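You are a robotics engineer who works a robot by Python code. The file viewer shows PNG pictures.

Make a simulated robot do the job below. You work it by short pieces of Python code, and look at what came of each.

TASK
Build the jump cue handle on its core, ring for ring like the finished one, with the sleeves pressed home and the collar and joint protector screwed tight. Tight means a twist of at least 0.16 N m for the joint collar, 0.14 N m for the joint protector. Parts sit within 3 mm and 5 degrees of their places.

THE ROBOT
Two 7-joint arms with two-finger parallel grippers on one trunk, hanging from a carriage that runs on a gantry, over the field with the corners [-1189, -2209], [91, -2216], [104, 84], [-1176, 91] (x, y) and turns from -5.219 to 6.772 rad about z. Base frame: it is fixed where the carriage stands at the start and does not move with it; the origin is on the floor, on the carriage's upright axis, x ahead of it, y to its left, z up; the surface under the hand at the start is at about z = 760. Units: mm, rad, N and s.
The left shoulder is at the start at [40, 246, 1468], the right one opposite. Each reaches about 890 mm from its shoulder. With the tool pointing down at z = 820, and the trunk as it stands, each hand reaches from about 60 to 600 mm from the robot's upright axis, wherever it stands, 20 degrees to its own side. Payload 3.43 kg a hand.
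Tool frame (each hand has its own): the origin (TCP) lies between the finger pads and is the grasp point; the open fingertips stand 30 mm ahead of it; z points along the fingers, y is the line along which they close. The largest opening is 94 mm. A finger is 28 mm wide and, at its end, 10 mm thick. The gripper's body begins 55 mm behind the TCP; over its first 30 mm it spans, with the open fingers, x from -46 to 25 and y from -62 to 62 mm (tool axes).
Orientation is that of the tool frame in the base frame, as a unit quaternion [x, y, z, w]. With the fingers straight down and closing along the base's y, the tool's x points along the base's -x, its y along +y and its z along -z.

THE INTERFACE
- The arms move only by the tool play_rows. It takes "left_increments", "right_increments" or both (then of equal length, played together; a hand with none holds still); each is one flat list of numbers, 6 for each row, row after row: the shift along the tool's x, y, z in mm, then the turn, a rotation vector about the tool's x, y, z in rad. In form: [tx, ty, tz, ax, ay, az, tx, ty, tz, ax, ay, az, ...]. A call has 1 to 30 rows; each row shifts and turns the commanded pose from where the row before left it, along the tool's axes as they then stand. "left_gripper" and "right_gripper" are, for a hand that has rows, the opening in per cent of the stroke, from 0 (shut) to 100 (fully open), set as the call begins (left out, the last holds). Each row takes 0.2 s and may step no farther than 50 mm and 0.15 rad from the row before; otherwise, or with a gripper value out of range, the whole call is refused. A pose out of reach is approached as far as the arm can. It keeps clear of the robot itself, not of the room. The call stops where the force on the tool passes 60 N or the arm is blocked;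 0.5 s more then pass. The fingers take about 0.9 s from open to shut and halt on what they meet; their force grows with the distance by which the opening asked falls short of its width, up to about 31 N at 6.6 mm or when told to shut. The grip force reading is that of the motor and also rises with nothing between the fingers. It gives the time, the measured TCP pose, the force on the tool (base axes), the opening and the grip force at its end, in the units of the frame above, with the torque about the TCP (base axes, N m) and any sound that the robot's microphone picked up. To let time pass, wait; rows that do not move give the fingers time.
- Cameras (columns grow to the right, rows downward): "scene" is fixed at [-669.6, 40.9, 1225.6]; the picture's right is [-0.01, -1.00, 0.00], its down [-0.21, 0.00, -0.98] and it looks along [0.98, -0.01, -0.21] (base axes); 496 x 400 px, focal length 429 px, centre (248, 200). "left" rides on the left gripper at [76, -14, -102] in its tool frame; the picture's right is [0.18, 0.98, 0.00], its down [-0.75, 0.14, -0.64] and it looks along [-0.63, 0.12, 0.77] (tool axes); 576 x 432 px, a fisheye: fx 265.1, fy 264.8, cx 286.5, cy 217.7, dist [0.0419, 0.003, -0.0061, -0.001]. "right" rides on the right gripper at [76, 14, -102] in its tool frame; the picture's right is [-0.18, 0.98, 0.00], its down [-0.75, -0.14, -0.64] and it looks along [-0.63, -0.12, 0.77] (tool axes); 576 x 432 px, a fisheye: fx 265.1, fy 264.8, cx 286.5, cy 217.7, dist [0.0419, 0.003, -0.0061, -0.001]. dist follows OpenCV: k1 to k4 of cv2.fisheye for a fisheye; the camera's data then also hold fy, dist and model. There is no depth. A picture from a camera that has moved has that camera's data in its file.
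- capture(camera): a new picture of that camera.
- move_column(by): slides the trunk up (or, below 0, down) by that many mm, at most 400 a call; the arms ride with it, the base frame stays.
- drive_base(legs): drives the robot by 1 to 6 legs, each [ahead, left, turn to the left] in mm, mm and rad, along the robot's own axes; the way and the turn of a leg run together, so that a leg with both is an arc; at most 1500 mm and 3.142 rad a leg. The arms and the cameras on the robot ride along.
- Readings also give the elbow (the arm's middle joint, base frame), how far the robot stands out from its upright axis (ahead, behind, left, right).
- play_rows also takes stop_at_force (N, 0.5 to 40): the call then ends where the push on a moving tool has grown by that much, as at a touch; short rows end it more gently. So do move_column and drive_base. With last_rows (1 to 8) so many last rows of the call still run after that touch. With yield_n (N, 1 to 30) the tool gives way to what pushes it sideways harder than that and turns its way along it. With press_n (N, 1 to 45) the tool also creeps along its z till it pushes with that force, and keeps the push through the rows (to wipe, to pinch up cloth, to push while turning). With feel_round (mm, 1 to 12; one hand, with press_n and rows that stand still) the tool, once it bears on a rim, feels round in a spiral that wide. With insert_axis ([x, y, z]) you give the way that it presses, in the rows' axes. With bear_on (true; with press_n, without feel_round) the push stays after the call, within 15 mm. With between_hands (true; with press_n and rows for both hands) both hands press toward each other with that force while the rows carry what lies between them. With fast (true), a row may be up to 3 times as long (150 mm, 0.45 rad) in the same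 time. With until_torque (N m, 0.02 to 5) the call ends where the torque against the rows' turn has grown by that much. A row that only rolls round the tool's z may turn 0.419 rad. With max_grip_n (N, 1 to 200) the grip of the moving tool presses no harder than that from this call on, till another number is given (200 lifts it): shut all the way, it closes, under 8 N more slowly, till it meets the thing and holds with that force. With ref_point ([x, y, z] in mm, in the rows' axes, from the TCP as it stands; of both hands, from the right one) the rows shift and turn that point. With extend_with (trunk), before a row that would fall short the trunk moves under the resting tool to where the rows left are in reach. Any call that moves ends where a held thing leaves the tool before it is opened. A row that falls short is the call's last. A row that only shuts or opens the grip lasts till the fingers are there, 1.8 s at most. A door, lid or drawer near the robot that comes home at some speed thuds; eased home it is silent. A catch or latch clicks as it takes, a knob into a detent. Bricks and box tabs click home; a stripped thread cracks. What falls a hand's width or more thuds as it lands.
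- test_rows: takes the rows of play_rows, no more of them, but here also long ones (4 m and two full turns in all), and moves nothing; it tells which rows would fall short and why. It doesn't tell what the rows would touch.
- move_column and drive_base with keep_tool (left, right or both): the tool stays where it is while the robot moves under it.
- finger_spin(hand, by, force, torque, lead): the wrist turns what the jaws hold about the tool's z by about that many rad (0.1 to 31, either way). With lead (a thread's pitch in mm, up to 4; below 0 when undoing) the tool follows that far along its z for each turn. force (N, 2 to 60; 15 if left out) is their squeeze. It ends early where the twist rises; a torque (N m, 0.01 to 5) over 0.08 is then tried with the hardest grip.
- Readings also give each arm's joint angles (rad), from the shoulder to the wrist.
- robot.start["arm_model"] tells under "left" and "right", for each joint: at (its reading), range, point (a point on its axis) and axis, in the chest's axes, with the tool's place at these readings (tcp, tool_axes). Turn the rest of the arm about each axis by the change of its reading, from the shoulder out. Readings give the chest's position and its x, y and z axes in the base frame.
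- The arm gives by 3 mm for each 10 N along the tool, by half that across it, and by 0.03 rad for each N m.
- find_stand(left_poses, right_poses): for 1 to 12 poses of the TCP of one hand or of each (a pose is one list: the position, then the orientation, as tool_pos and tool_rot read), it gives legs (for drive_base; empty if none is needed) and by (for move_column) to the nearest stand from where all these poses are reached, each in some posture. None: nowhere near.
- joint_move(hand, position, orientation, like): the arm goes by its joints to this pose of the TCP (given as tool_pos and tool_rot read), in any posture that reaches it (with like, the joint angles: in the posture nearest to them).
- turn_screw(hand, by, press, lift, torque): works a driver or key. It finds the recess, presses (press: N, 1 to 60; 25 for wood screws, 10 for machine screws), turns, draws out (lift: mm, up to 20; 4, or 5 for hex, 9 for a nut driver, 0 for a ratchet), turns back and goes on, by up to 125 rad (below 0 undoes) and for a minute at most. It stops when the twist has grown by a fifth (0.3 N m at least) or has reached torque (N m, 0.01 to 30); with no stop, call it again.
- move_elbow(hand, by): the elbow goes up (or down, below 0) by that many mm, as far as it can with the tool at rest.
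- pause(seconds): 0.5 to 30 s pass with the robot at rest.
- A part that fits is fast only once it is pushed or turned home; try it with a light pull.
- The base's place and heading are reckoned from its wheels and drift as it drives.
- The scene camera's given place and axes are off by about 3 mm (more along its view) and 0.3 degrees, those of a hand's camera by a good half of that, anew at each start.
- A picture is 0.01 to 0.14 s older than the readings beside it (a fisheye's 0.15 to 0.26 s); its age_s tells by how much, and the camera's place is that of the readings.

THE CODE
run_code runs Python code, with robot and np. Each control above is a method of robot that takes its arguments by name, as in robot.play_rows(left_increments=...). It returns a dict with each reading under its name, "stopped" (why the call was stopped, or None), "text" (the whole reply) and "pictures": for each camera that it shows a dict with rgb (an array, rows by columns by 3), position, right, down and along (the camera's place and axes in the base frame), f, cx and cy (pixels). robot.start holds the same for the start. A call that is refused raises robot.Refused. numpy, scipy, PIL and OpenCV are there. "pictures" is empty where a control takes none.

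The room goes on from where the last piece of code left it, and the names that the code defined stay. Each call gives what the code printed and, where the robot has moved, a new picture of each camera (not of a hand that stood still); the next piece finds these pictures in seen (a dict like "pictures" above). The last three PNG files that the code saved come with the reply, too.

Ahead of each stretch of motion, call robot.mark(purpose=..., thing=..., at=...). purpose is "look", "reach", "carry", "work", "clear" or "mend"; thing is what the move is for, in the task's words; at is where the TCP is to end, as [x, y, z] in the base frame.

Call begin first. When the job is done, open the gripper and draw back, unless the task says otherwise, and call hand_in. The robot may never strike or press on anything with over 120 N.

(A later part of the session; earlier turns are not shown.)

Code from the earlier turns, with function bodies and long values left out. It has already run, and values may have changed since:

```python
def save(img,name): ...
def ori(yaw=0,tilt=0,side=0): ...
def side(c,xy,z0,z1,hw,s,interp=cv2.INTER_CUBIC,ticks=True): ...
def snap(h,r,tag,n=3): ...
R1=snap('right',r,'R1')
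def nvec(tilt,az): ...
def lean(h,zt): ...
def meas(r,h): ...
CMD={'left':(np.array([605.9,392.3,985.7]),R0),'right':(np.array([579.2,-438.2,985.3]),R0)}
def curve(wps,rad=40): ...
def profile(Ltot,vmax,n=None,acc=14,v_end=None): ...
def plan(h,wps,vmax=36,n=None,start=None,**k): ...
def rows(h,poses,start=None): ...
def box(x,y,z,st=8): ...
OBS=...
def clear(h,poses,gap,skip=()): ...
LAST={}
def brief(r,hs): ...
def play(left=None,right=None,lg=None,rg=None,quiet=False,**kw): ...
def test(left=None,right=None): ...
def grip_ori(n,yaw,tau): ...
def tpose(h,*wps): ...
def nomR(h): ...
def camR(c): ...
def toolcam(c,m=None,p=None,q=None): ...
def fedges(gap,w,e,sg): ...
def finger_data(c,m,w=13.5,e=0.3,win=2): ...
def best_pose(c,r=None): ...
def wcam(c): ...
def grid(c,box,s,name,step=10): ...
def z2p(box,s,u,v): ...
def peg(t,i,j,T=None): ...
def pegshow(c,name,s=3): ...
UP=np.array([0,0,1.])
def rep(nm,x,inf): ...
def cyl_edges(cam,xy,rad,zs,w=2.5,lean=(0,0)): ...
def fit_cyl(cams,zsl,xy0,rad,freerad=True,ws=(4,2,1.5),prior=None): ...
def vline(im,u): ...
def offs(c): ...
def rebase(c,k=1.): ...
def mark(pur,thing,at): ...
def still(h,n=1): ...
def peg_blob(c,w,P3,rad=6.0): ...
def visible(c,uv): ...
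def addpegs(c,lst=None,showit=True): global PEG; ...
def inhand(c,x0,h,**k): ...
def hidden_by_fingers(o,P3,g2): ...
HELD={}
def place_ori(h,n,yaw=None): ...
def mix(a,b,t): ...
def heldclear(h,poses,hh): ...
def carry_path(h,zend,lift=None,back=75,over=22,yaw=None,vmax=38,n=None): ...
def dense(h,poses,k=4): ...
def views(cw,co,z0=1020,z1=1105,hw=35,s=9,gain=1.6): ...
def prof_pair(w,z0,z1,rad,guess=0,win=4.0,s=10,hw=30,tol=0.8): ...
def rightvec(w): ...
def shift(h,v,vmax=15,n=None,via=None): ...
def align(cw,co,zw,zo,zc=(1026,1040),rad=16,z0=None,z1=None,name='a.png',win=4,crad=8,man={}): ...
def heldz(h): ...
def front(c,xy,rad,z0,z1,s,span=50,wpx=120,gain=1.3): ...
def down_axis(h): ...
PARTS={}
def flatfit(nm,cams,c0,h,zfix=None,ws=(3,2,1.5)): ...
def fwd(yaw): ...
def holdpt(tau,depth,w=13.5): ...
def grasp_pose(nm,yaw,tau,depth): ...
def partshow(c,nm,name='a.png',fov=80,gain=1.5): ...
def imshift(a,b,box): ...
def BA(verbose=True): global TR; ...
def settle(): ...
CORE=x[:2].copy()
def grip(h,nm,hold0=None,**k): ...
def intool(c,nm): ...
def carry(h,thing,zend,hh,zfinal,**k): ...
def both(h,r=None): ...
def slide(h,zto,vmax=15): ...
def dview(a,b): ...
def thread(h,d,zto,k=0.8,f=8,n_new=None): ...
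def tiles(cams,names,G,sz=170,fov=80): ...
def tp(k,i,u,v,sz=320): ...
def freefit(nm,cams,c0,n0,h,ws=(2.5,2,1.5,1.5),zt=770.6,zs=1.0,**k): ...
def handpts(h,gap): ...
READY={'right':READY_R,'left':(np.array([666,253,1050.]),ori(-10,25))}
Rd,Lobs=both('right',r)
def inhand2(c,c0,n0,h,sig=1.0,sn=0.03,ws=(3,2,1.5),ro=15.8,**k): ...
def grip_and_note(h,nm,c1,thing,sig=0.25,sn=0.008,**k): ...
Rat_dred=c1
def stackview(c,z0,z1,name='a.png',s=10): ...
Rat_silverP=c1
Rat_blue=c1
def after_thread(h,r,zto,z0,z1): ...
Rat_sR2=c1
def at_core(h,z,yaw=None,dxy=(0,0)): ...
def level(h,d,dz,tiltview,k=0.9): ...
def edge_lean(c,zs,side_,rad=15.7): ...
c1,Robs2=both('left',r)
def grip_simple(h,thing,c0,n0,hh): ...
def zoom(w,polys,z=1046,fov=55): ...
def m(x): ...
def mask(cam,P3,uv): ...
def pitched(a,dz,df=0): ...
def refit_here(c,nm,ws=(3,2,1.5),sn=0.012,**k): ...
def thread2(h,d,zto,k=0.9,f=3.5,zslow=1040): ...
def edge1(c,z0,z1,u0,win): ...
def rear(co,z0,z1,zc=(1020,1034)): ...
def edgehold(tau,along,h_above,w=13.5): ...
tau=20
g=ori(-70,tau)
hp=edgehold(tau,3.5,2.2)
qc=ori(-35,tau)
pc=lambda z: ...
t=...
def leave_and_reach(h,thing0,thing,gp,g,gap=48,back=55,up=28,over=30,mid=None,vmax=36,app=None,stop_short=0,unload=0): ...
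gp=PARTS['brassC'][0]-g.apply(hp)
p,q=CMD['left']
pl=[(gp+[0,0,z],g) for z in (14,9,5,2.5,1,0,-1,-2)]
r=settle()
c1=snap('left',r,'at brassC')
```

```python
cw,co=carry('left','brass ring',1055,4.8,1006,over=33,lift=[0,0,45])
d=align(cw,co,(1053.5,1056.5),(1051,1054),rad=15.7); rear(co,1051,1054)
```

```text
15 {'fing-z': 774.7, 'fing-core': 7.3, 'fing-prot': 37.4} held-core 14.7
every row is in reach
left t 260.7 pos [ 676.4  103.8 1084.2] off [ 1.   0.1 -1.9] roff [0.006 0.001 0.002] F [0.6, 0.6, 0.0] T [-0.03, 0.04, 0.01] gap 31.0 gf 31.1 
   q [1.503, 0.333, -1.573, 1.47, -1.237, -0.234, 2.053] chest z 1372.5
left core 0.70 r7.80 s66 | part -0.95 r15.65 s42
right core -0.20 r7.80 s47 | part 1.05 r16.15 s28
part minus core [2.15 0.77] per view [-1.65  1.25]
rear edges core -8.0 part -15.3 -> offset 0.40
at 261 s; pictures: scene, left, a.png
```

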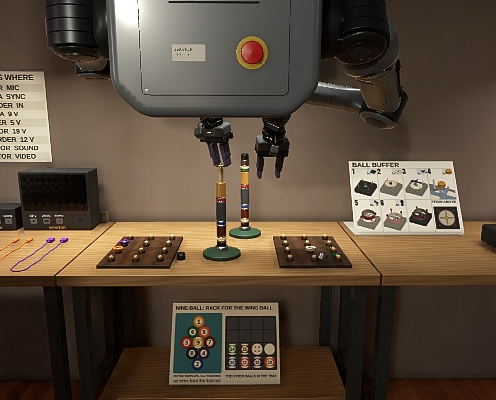

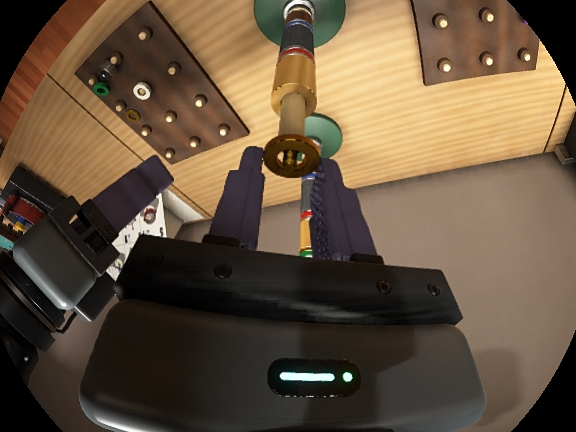

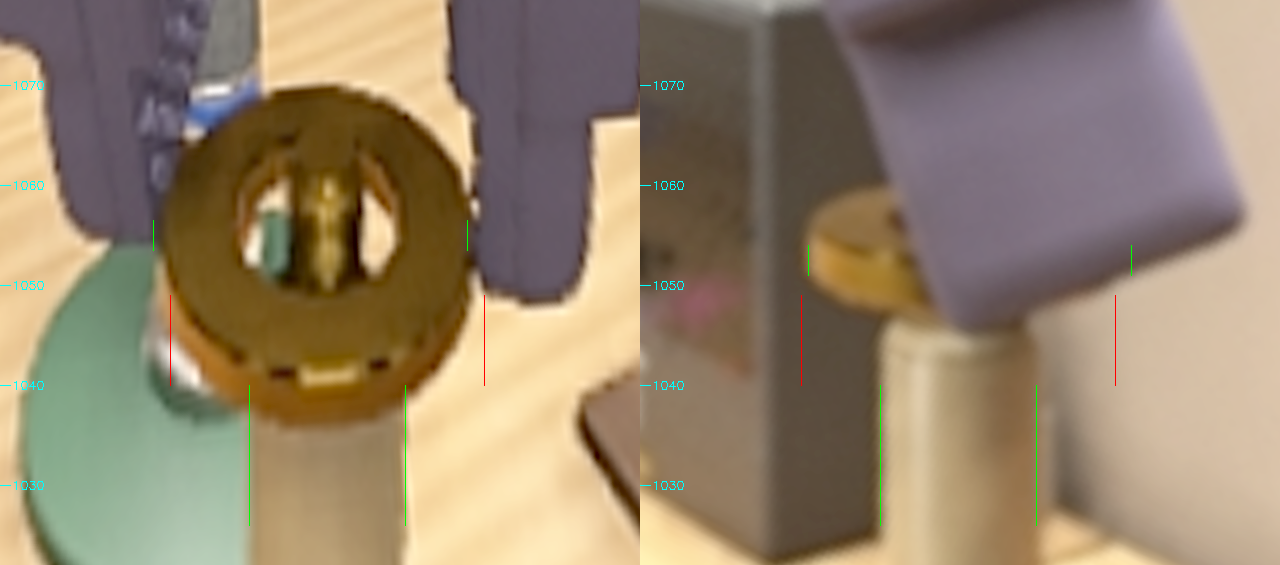

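```python
d=dview(-0.9,0.55)
r=play(shift('left',[-d[0],-d[1],-3.0],via=[-d[0],-d[1],-0.6],n=3),stop_at_force=3)
cw,co=both('left'); d=align(cw,co,(1049.5,1052.5),(1047,1050),rad=15.7); o=rear(co,1048,1051)
```

```text
left t 261.6 pos [ 673.8  104.5 1082.9] off [-0.6  1.2 -0.2] roff [0.006 0.001 0.002] F [0.6, -0.1, 0.1] T [0.02, 0.02, 0.01] gap 31.0 gf 31.4 
   q [1.499, 0.335, -1.574, 1.475, -1.236, -0.239, 2.054] chest z 1372.5
STOP: None | ["left joints allow a turn about the tool's z of: [5.585, -1.047]"]
left core -0.40 r7.90 s44 | part -0.90 r15.80 s43
right core -0.20 r7.80 s45 | part -0.15 r16.15 s31
part minus core [0.35 0.38] per view [-0.5   0.05]
rear edges core -8.1 part -16.5 -> offset -0.70
at 262 s; pictures: scene, a.png
```

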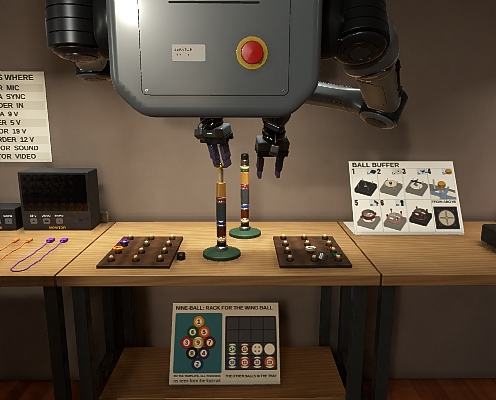

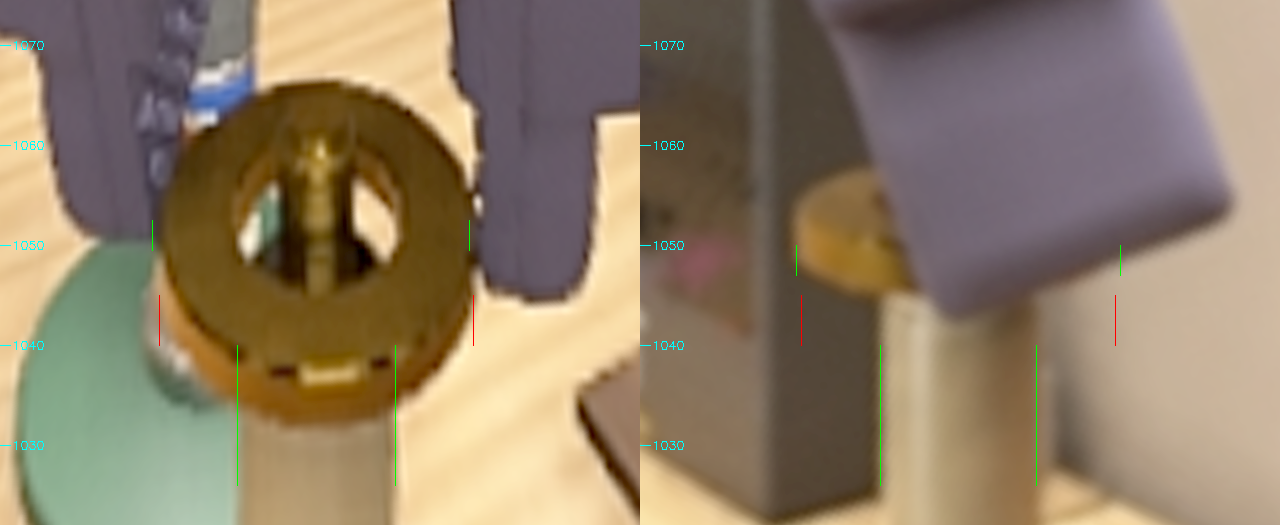

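```python
r=thread2('left',dview(0.3,-0.6),1036,k=0.6,f=4.5,zslow=1041)
if r['stopped']:
    cw,co=both('left'); z=heldz('left'); print(LAST['r']['left_mean force'],z); align(cw,co,(z-1.5,z+1.5),(z-3,z),zc=(1016,1030),rad=15.7); rear(co,z-3,z)
else:
    r=slide('left',1002.3+2.4+4,vmax=10); cw,co=both('left'); save(np.hstack([side(wcam(cw),CORE,975,1070,35,9),side(wcam(co),CORE,975,1070,35,9)]),'a.png')
```

```text
left t 264.2 pos [ 674.   104.6 1067.8] off [-0.8  1.4 -1.3] roff [0.006 0.001 0.002] F [0.2, 0.9, 0.0] T [0.0, 0.0, -0.03] gap 31.0 gf 31.3 
   q [1.475, 0.332, -1.585, 1.463, -1.211, -0.255, 2.039] chest z 1372.5
STOP: None | ["left joints allow a turn about the tool's z of: [5.585, -1.047]"]
left t 265.9 pos [ 673.5  104.5 1039.4] off [-1.3  1.3 -0.4] roff [ 0.01  -0.003  0.002] F [-0.2, 0.8, -0.2] T [0.02, -0.04, 0.02] gap 31.0 gf 31.2 
   q [1.428, 0.323, -1.606, 1.433, -1.161, -0.286, 2.004] chest z 1372.5
STOP: None | ["left joints allow a turn about the tool's z of: [5.585, -1.222]"]
at 266 s; pictures: scene, left, a.png
```

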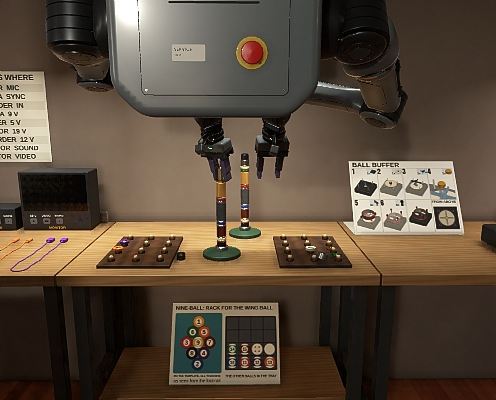

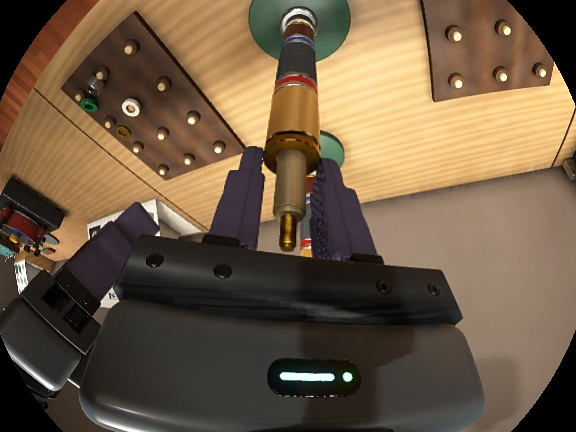

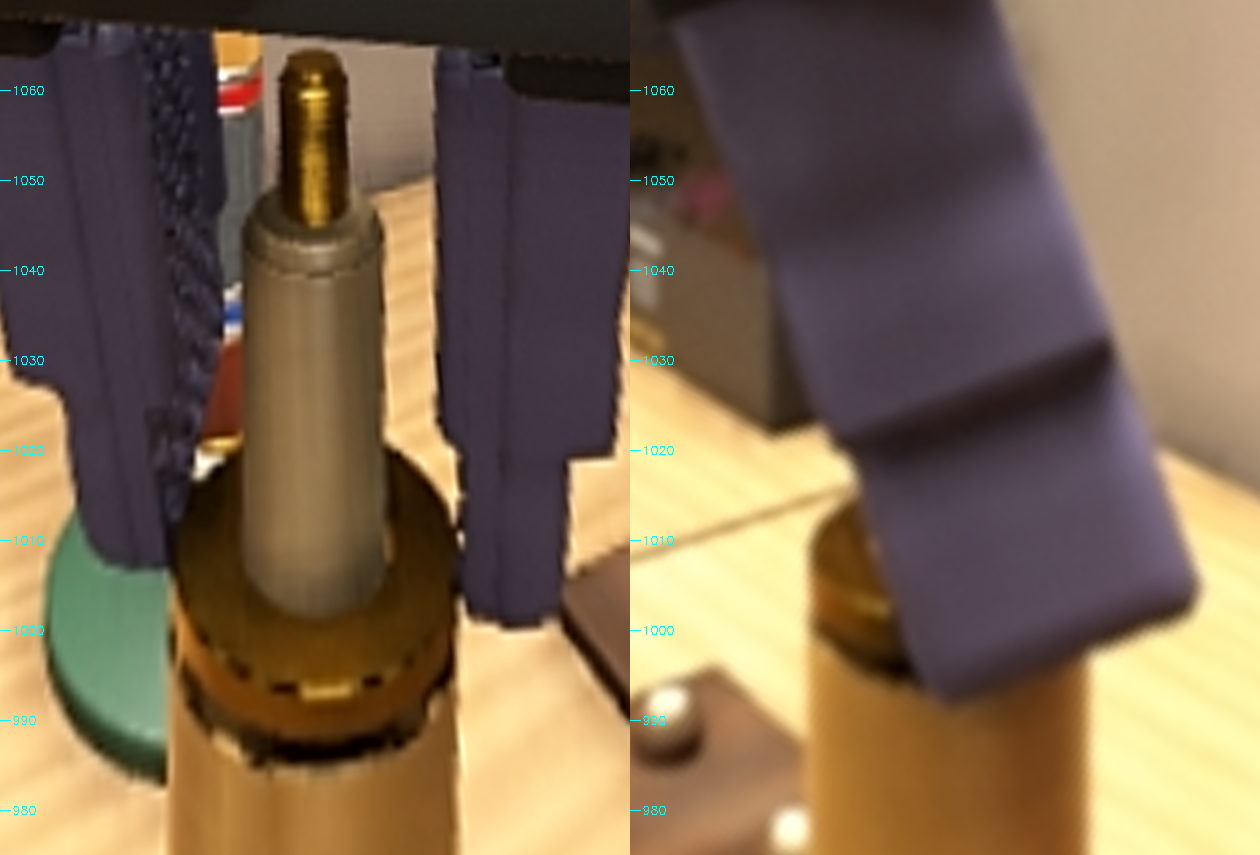

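```python
Lsteep=cw
cR1,cSP,cSR,cB,cD,cRd,cRo=[wcam(c_) for c_ in (R1,Rat_silverP,Rat_sR2,Rat_blue,Rat_dred,Rd,Robs2)]
c,n,h=PARTS['green']; freefit('green',[cR1,cSR],c,n,8.3,zs=1.5)
freefit('whiteR',[cR1,cSR,cRd,cRo,cSP],[665.5,-184.5,785],UP,8.3,zt=None)
freefit('brassR',[cR1,cD,cRo,cB],[693,-264,773.4],UP,4.8,zs=1,ws=(4,3,2,1.5))
c,n,h=PARTS['collar']; freefit('collar',[cR1,cSP],[596.5,-207.5,785],nvec(21,-72),17.5,zs=1.5,ws=(3,2,1.5))
for nm,pg in (('green',(1,0,0)),('collar',(1,0,1)),('whiteR',(1,1,1)),('brassR',(1,1,0))):
    v=PARTS[nm][0]-peg(*pg); print(nm,np.hypot(*v[:2]),np.degrees(np.arctan2(v[1],v[0])))
save(tiles([cR1,cSP,cSR,cD],['green','whiteR','brassR','collar'],PARTS,sz=330,fov=65),'a.png')
```

```text
green [ 614.7 -258.7  780.5] [ 21.5 -19.4] low 770.9 rms 0.46 [0.12  0.136 0.09  0.011 0.01 ]
whiteR [ 665.1 -184.4  785.7] [  0.2 165. ] low 781.5 rms 0.44 [0.046 0.056 0.032 0.003 0.004]
brassR [ 692.1 -263.6  773.2] [  2.1 -44.4] low 770.2 rms 0.55 [0.06  0.07  0.071 0.007 0.007]
collar [ 595.6 -208.9  784.9] [ 23.2 -71.6] low 770.7 rms 0.45 [0.106 0.067 0.052 0.004 0.004]
green 24.620844948828843 0.3599794911717267
collar 25.233194847376488 -77.79516431111043
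whiteR 0.27479174007879814 18.037218535810915
brassR 27.88284605535321 -9.39781349149392
at 266 s; pictures: a.png
```

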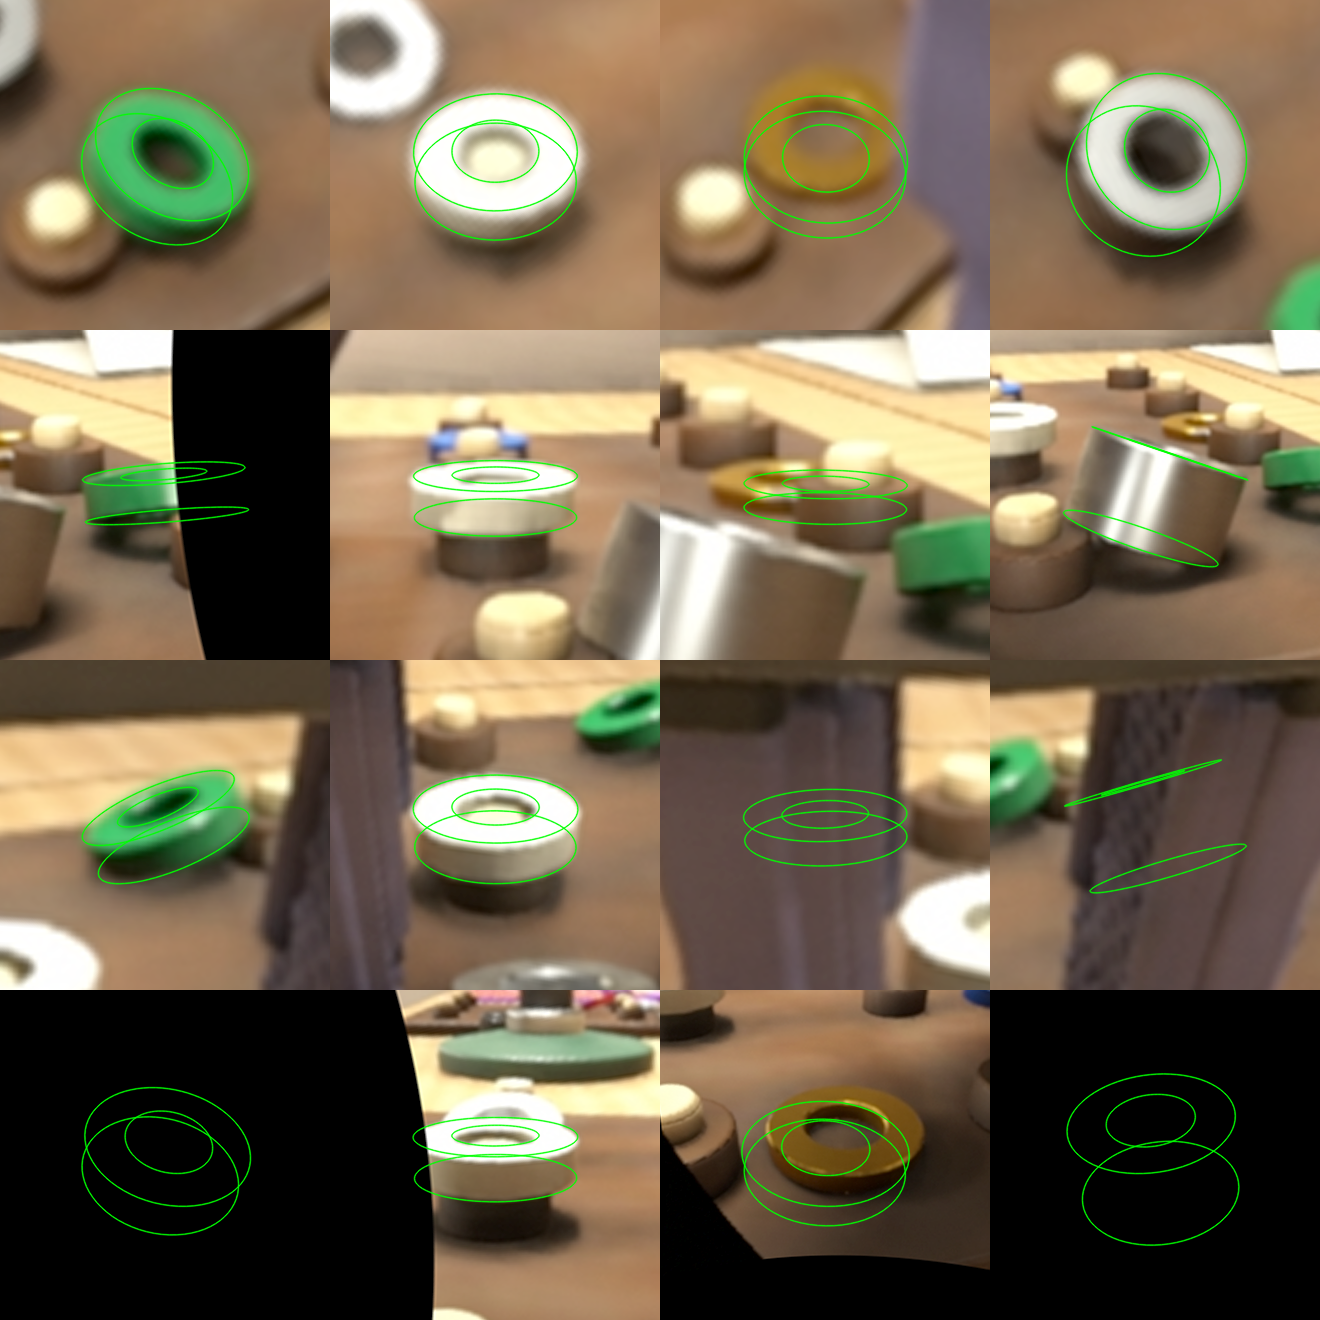

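```python
PARTS['brassR']=(np.array([696.5,-259.5,773.3]),UP.copy(),4.8)
cams=[wcam(c) for c in (R1,Rd,Rat_dred,Rat_blue,Rat_silverP,Rat_sR2)]
save(tiles(cams,['green','whiteR','brassR','collar'],PARTS,sz=220),'a.png')
```

```text
at 266 s; pictures: a.png
```

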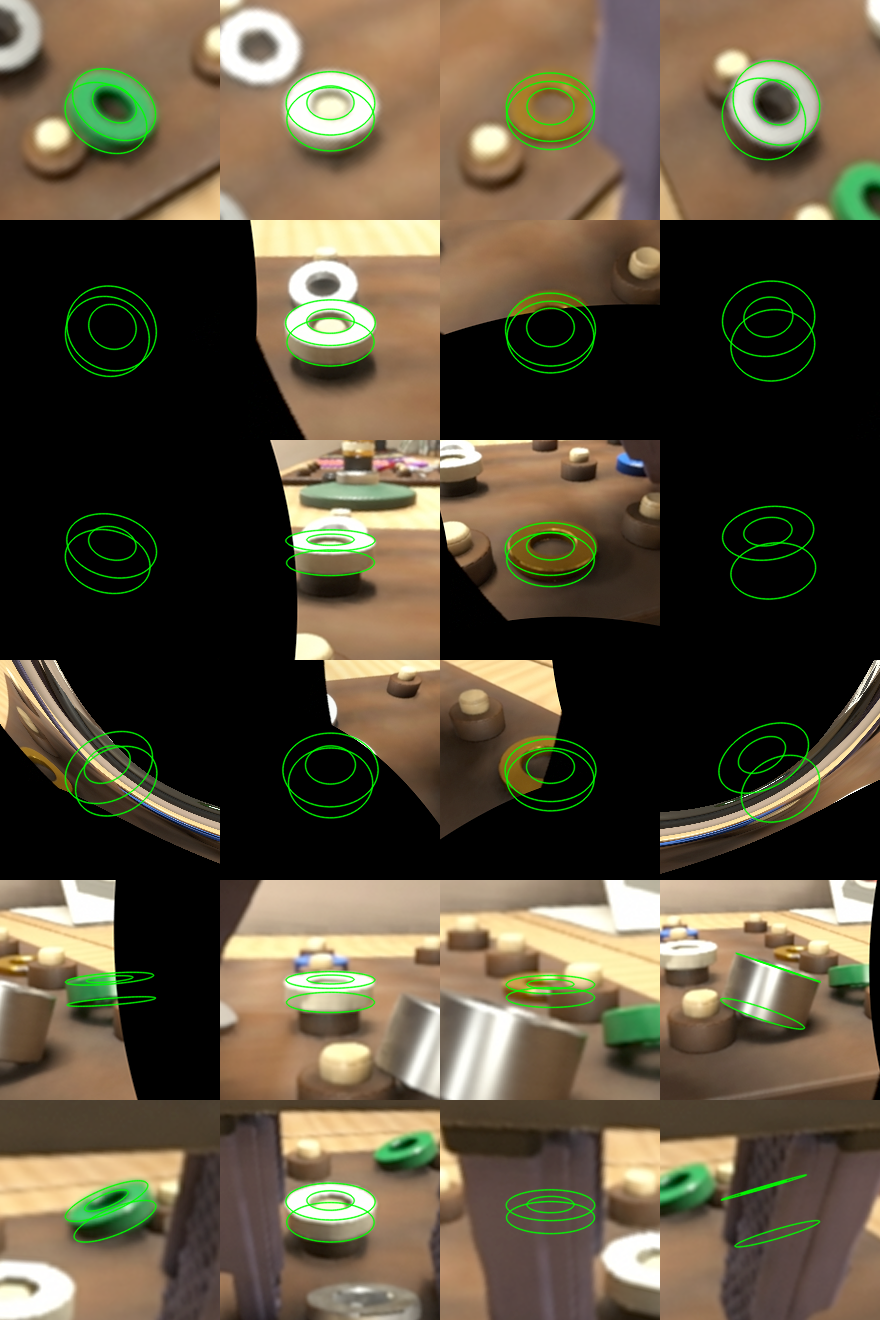

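```python
r=LAST['r']; cR=snap('right',r,'ready',3)
save(cR['rgb'],'b.png')
wR=wcam(cR)
freefit('green',[wcam(c) for c in (R1,Rat_sR2,Rat_silverP,cR)],PARTS['green'][0],PARTS['green'][1],8.3)
freefit('brassR',[wcam(c) for c in (R1,Rat_dred,Rat_blue,cR)],[696.5,-259.5,773.3],UP,4.8,ws=(2,1.5,1.5))
cams=[wcam(c) for c in (R1,Rat_dred,Rat_sR2,cR)]
save(tiles(cams,['green','whiteR','brassR','collar'],PARTS,sz=240),'a.png')
for i in range(3):
  for j in range(3): print(i,j,np.round(peg(1,i,j),1))
```

```text
green [ 614.7 -258.7  780.6] [ 19.4 -15.9] low 771.5 rms 0.57 [0.099 0.093 0.053 0.006 0.004]
brassR [ 697.6 -258.8  773.9] [   0.5 -137.1] low 771.3 rms 0.33 [0.043 0.053 0.051 0.005 0.004]
0 0 [ 590.  -258.8  786.9]
0 1 [ 590.3 -184.2  786.9]
0 2 [ 590.6 -109.6  786.9]
1 0 [ 664.6 -259.1  786.9]
1 1 [ 664.9 -184.5  786.9]
1 2 [ 665.1 -109.9  786.9]
2 0 [ 739.2 -259.3  786.9]
2 1 [ 739.5 -184.7  786.9]
2 2 [ 739.7 -110.1  786.9]
at 266 s; pictures: b.png, a.png
```

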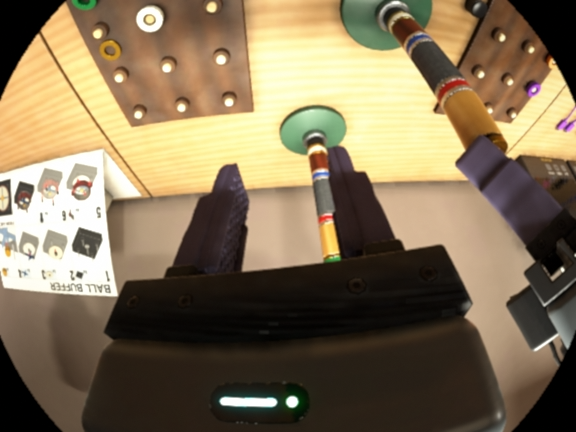

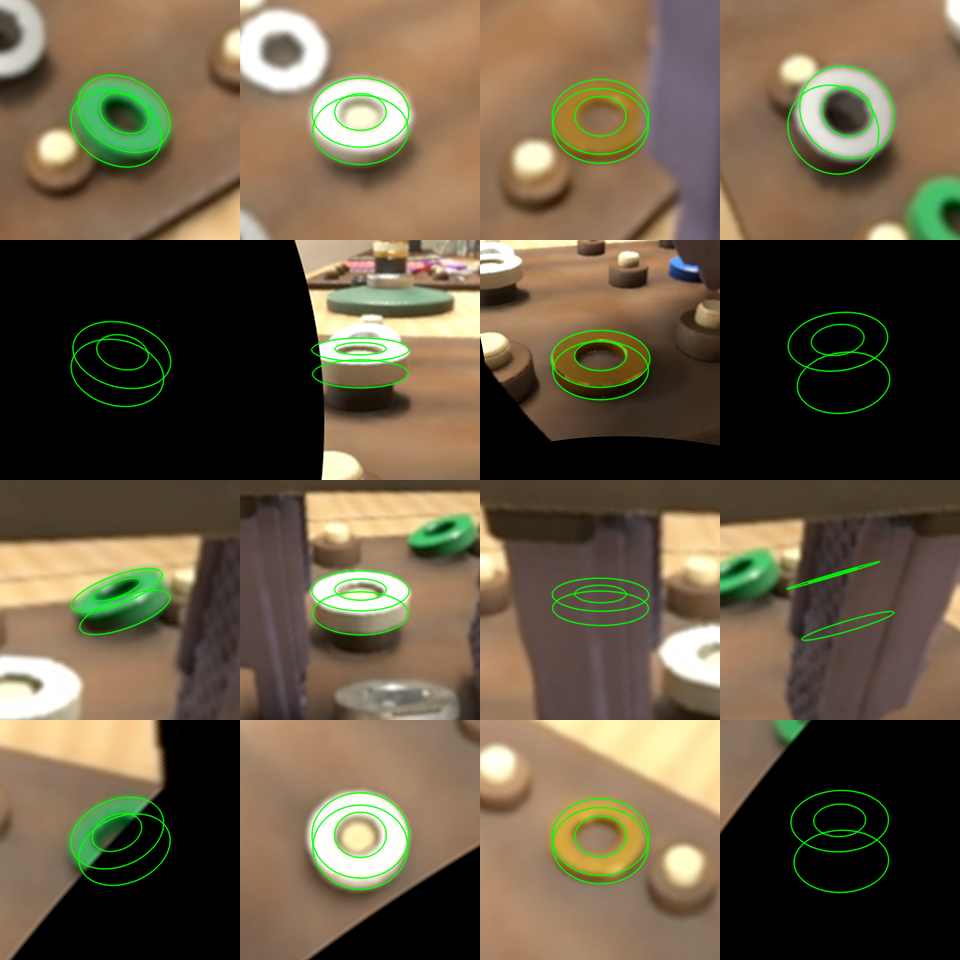

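```python
PARTS['green']=(np.array([614.7,-258.7,780.6]),nvec(20.3,-11),8.3)
def partdist(nm,W,rad=15.8):
    c,n,h=PARTS[nm]; d=W-c; a=d@n; rr=np.linalg.norm(d-a[:,None]*n,axis=1)
    return np.hypot(np.maximum(0,rr-rad),np.maximum(0,abs(a)-h/2)).min()
def pegdist(W,t=1):
    o=1e9
    for i in range(4):
        for j in range(3):
            P=peg(t,i,j); rr=np.hypot(W[:,0]-P[0],W[:,1]-P[1])
            o=min(o,np.hypot(np.maximum(0,rr-11.5),np.maximum(0,W[:,2]-781)).min(),np.hypot(np.maximum(0,rr-6),np.maximum(0,W[:,2]-787)).min())
    return o
def fingerpts(gap,st=1.5):
    g=gap/2; o=[]
    for s in (1,-1):
        for z in np.arange(-55,30.1,st):
            th=10+(30-z)/85*9
            for x in np.arange(-14,14.1,st):
                o+=[(x,s*g,z),(x,s*(g+th),z)]
            for y in np.linspace(0,th,6): o+=[(-14,s*(g+y),z),(14,s*(g+y),z)]
    return np.array(o)
for yaw in (-25,-18,-10,0):
  for gap in (42,46):
    gp,g=grasp_pose('green',yaw,45,6.5); F=fingerpts(gap)
    W=np.vstack([gp+[0,0,dz]+g.apply(F) for dz in (0,5,10,20)])
    print(yaw,gap,np.round(gp,1),'collar %.1f pegs %.1f zmin %.1f'%(partdist('collar',W),pegdist(W),W[:,2].min()),clear('right',[(gp,g)],gap))
gp,g=grasp_pose('green',-15,45,6.5)
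print(tpose('right',(gp+[0,0,14],g),(gp,g)))
```

```text
-25 42 [ 613.1 -255.5  807.3] collar 8.6 pegs 8.3 zmin 772.6 {'fing-z': 772.0, 'fing-collar': 0.9, 'body-collar': 44.9}
-25 46 [ 613.1 -255.5  807.3] collar 8.3 pegs 9.4 zmin 772.4 {'fing-z': 771.8, 'fing-collar': 0.9, 'body-collar': 44.9}
-18 42 [ 612.6 -256.8  807.4] collar 6.5 pegs 10.3 zmin 773.9 {'fing-z': 773.2, 'fing-collar': 2.5}
-18 46 [ 612.6 -256.8  807.4] collar 5.8 pegs 11.6 zmin 773.8 {'fing-z': 773.2, 'fing-collar': 1.7}
-10 42 [ 612.2 -258.4  807.4] collar 4.7 pegs 12.6 zmin 775.0 {'fing-z': 774.3, 'fing-collar': 1.8}
-10 46 [ 612.2 -258.4  807.4] collar 3.6 pegs 14.0 zmin 775.0 {'fing-z': 774.3, 'fing-collar': 1.1}
0 42 [ 612.  -260.4  807.3] collar 3.3 pegs 15.6 zmin 773.1 {'fing-z': 772.5, 'fing-collar': 2.6}
0 46 [ 612.  -260.4  807.3] collar 1.9 pegs 17.1 zmin 773.0 {'fing-z': 772.4, 'fing-collar': 0.7}
every row is in reach
at 266 s; pictures: scene
```

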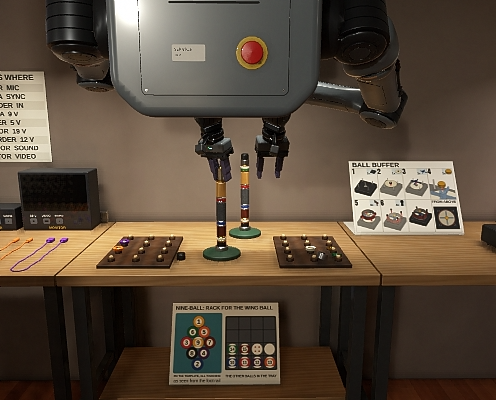

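```python
gp,g=grasp_pose('green',-15,45,6.5)
p,q=CMD['left']
wl=[(p-fwd(-35)*55+[0,0,12],q,30),READY['left']]
wr=[(gp+[0,0,80],g,50),(gp+[0,0,14],g)]
n=max(len(plan('right',wr,vmax=38)),len(plan('left',wl,vmax=30)))
pr=plan('right',wr,vmax=38,n=n); pl=plan('left',wl,vmax=30,n=n)
print(n,clear('left',dense('left',pl),46),clear('right',dense('right',pr),43)); t=test(left=pl,right=pr); print(t); assert t.startswith('every')
mark('clear','brass ring',READY['left'][0]); play(left=still('left'),lg=47,quiet=True)
mark('reach','green ring',gp); play(left=pl,right=pr,rg=43,quiet=True); r=settle(); brief(r,['left','right'])
Rat_green,Lobs3=both('right',r)
save(np.hstack([partshow(Rat_green,'green',None)]),'a.png'); stackview(Lobs3,980,1066,'b.png',s=8)
```

```text
12 {'fing-core': 14.4, 'fing-stack': 7.9, 'body-core': 30.2} {'fing-z': 787.8, 'fing-collar': 6.8}
every row is in reach
left t 271.2 pos [ 665.   253.1 1049.4] off [-1.   0.1 -0.6] roff [-0.001  0.002  0.006] F [-0.7, -0.1, -0.2] T [-0.01, -0.03, -0.04] gap 46.8 gf 0.0 
   q [1.393, 0.703, -1.562, 1.742, -1.173, -0.469, 2.335] chest z 1372.5
right t 271.2 pos [ 615.3 -258.9  820.8] off [ 2.9 -1.5 -0.6] roff [-0.002  0.002  0.003] F [0.5, 0.4, 0.1] T [-0.02, -0.01, -0.01] gap 43.2 gf 0.0 
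   q [0.742, 0.862, -1.344, 1.461, -0.637, -0.7, 2.004] chest z 1372.5
green in tool [16.7  0.8 36.4] [-0.705 -0.002 -0.709]
at 271 s; pictures: scene, right, left, a.png, b.png
```

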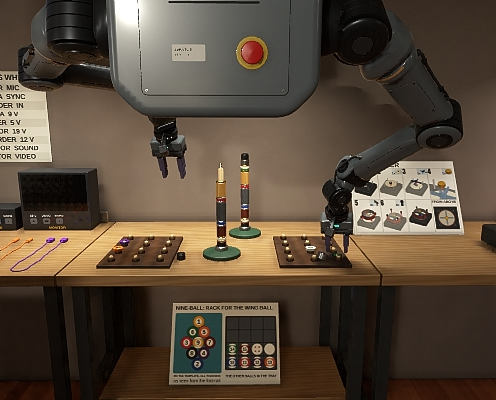

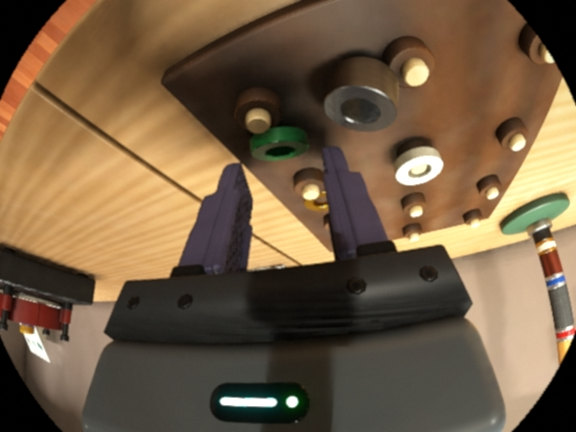

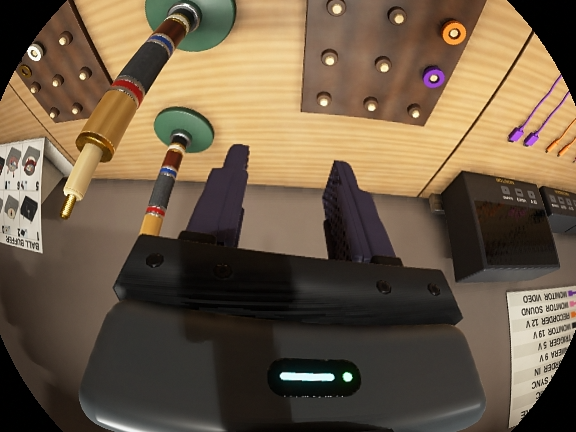

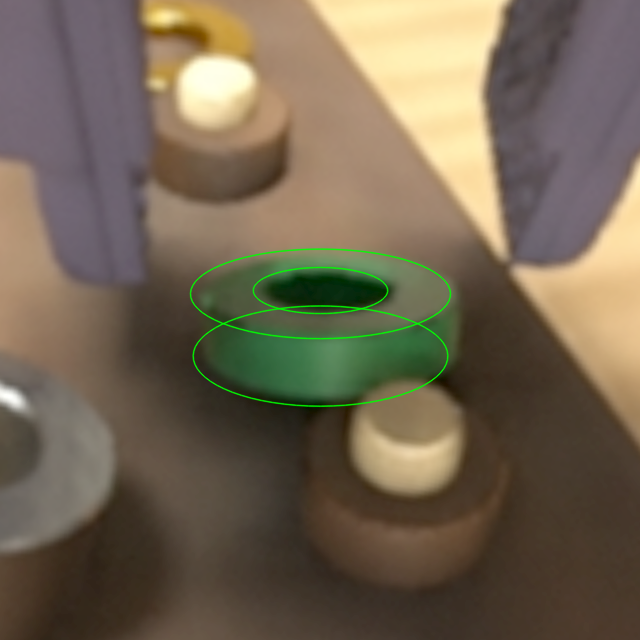

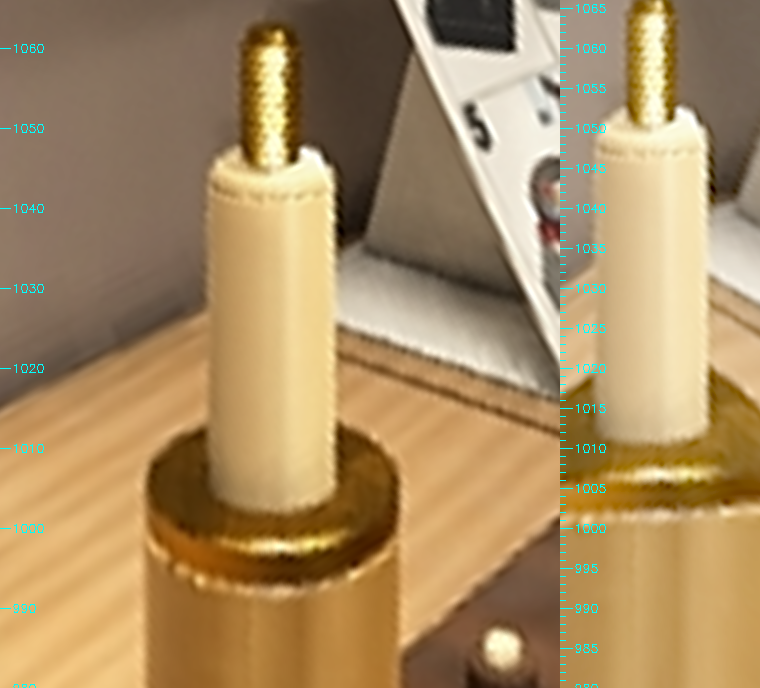

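```python
refit_here(Rat_green,'green'); print(PARTS['green'])
print(best_pose(Rat_green)[0])
gp,g=grasp_pose('green',-15,45,6.5); rebase(Rat_green,0.6)
pl=plan('right',[(gp,g)],vmax=8); print(len(pl))
mark('reach','green ring',gp); play(right=pl,stop_at_force=5,quiet=True); r=settle(); brief(r,['right'])
c=snap('right',r,'at green'); partshow(c,'green'); print(gp,holdpt(45,6.5))
```

```text
green shift right/up [1.23 0.16] tilt [ 2.6 -0.4] rms 0.17
(array([ 614.3114, -259.8735,  780.7187]), array([ 0.3825, -0.0729,  0.9211]), 8.3)
[ 614.7726 -258.4777  820.6346]
2
right t 272.7 pos [ 612.4 -259.7  806.9] off [-0.8 -0.9 -0.7] roff [-0.001 -0.001  0.001] F [0.1, -0.9, 0.3] T [0.03, 0.0, 0.02] gap 43.2 gf 0.1 
   q [0.737, 0.833, -1.337, 1.396, -0.667, -0.661, 1.997] chest z 1372.5
green in tool [ 7.8  1.  25.1] [-0.708 -0.    -0.707]
[ 613.2218 -258.7938  807.5939] [ 8.9038  0.     25.4038]
at 273 s; pictures: scene, right, a.png
```

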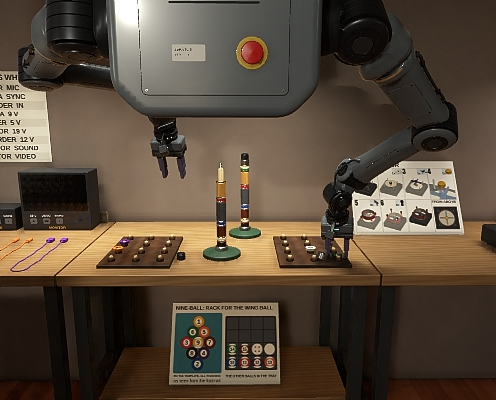

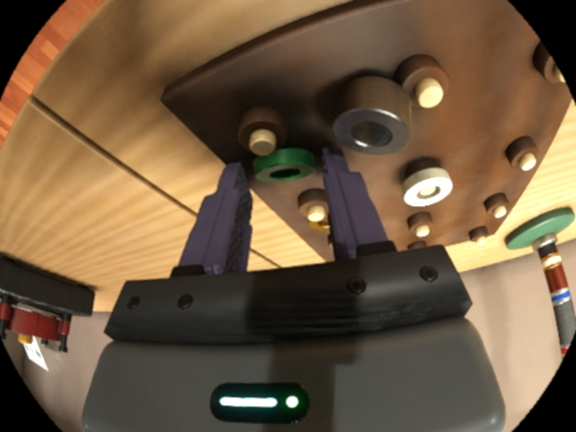

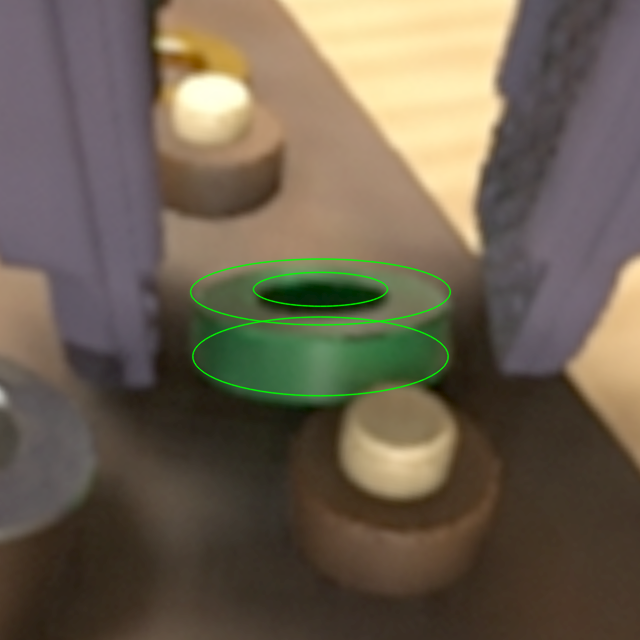

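```python
Rat_green2=c
freefit('green',[wcam(k) for k in (R1,Rat_sR2,Rat_green,Rat_green2)],PARTS['green'][0],nvec(20,-10),8.3,ws=(2,1.5,1.5))
refit_here(c,'green',sn=0.02); c0,n0,hh=intool(c,'green'); print(c0,n0,np.degrees(np.arctan2(-n0[0],-n0[2])))
partshow(c,'green')
c0[1]=0; n0[1]=0
cg=grip_simple('right','green ring',c0,n0,8.3)
```

```text
green [ 614.2 -259.4  780.5] [ 22.4 -16.3] low 770.7 rms 0.88 [0.102 0.084 0.09  0.006 0.007]
green shift right/up [ 0.55 -0.51] tilt [1.1 1.6] rms 0.23
[ 8.668   0.9095 25.421 ] [-0.7105 -0.0054 -0.7037] 45.276660182056474
green in tool [ 8.7  0.9 25.4] [-0.711 -0.005 -0.704]
gap 30.9 30.9 [-0.6, 0.4, -0.3]
at 274 s; pictures: scene, right, a.png, b.png
```

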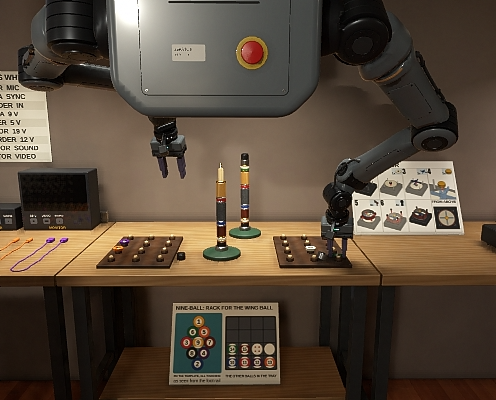

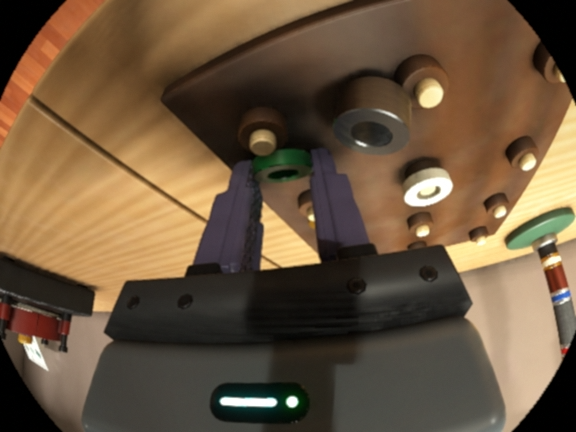

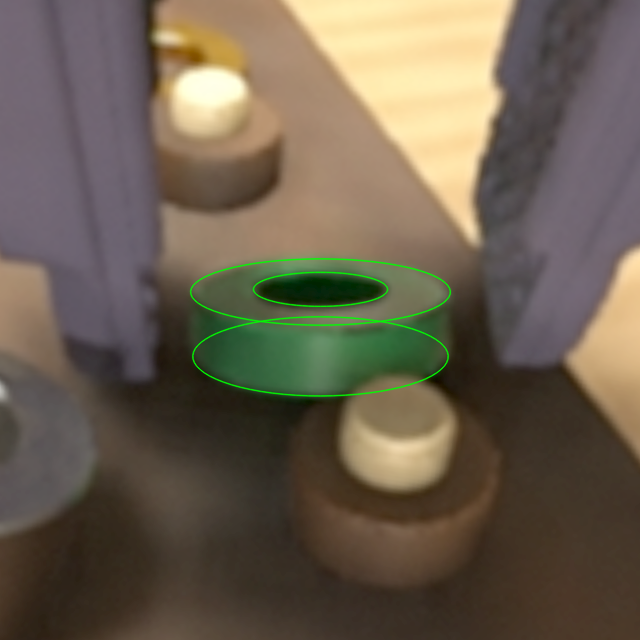

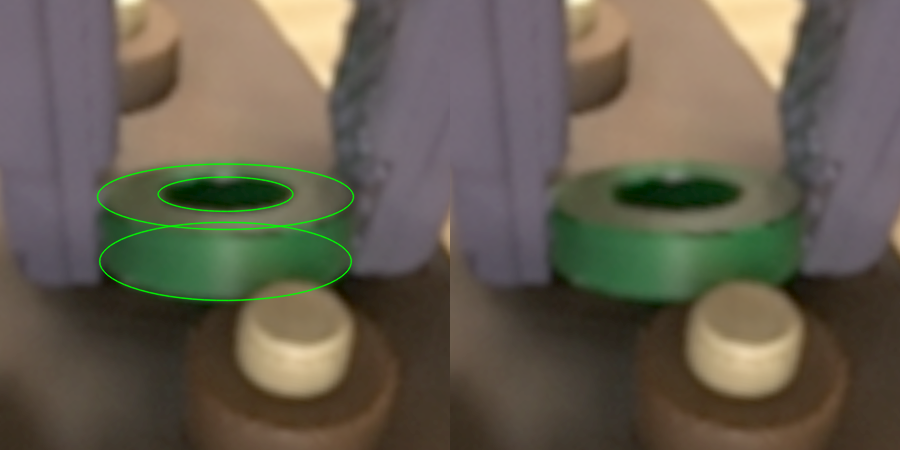

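```python
t_=np.radians(44.3); HELD['right']=(HELD['right'][0],np.array([-np.sin(t_),0,-np.cos(t_)]))
OBS['stack']=(CORE[0],CORE[1],16,760,1008)
cw,co=carry('right','green ring',1055,8.3,1011.5,lift=[5,0,50])
d=align(cw,co,(1053,1057),(1050,1055),zc=(1020,1036),rad=15.7); rear(co,1050,1055)
```

```text
17 {'fing-z': 776.5, 'fing-core': 5.1, 'fing-collar': 6.5, 'fing-stack': 40.3} held-core 7.8
every row is in reach
right t 278.1 pos [ 665.    99.8 1079.5] off [-1.4  0.7  0.3] roff [ 0.003 -0.003  0.004] F [-0.1, -0.4, 0.9] T [0.0, 0.0, -0.03] gap 30.9 gf 31.1 
   q [1.098, 0.466, -1.272, 1.749, -0.869, -0.723, 1.73] chest z 1372.2
right core -1.35 r7.75 s42 | part -0.15 r16.15 s33
left core -1.25 r7.75 s56 | part -1.40 r15.90 s67
part minus core [ 0.9  -0.88] per view [ 1.2  -0.15]
rear edges core 6.5 part 14.6 -> offset 0.40
at 278 s; pictures: scene, right, a.png
```

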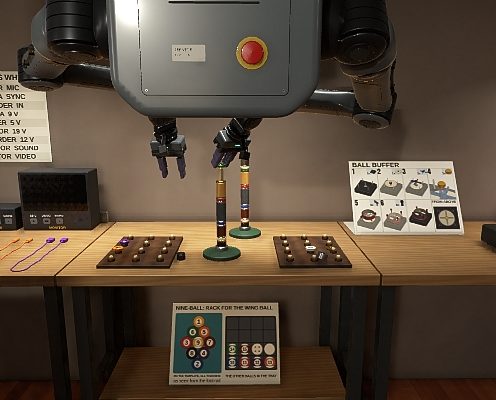

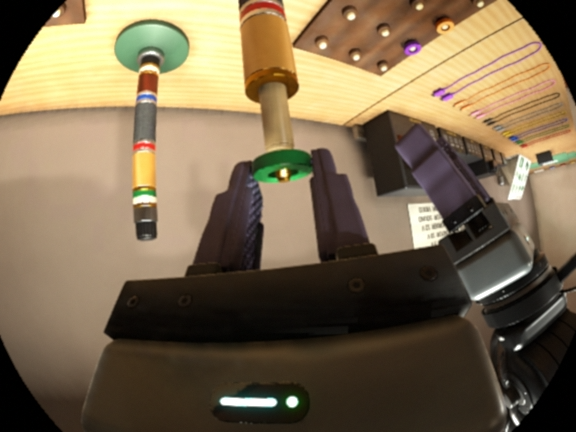

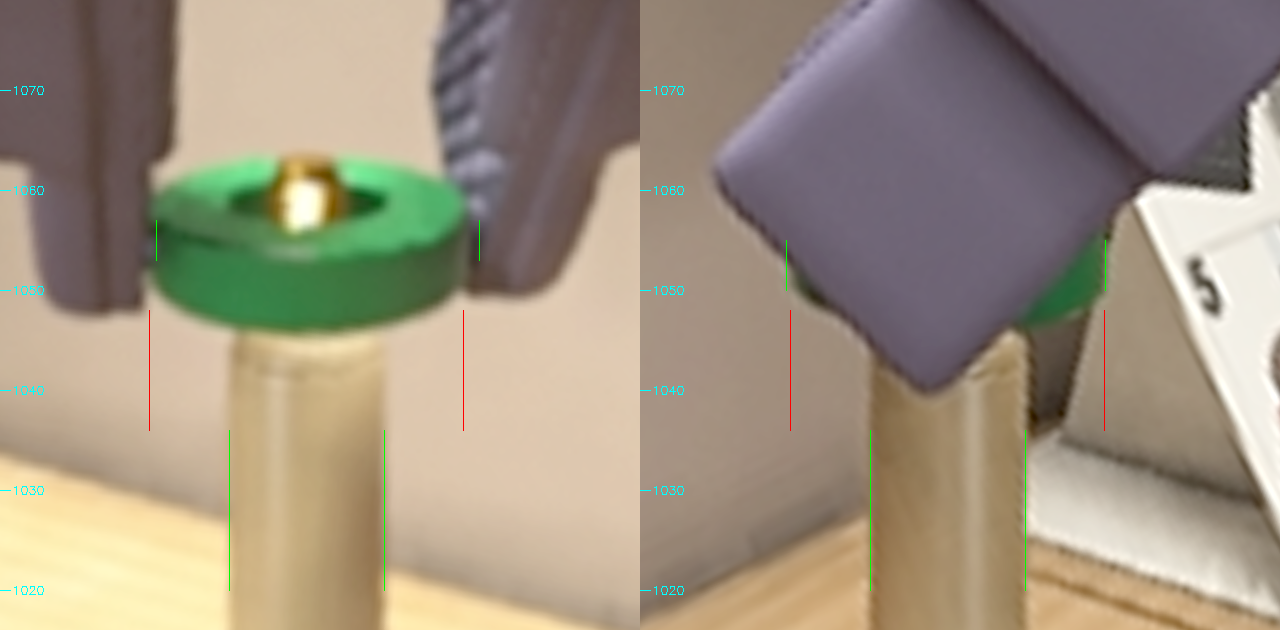

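```python
mark('carry','green ring',at_core('right',1015.5)[0])
r=thread2('right',dview(0.2,0.0),1030,f=5); 
ok,cw,co=after_thread('right',r,1015.5,985,1040)
```

```text
right t 280.7 pos [ 664.7   98.3 1054.6] off [-1.6 -0.9  0.4] roff [ 0.004 -0.003  0.002] F [-2.0, 1.0, -0.2] T [0.0, 0.08, -0.01] gap 30.9 gf 30.9 
   q [1.073, 0.469, -1.319, 1.721, -0.775, -0.716, 1.667] chest z 1372.8
STOP: None | ["right joints allow a turn about the tool's z of: [2.793, -5.411]"]
right t 281.5 pos [ 665.2   98.8 1039.4] off [-1.1 -0.4 -0.3] roff [ 0.001 -0.003 -0.001] F [-1.2, -0.9, 2.5] T [-0.01, 0.03, 0.01] gap 30.9 gf 30.9 
   q [1.051, 0.469, -1.34, 1.703, -0.717, -0.719, 1.623] chest z 1372.8
STOP: None | ["right joints allow a turn about the tool's z of: [2.793, -5.411]"]
at 282 s; pictures: scene, right, a.png
```

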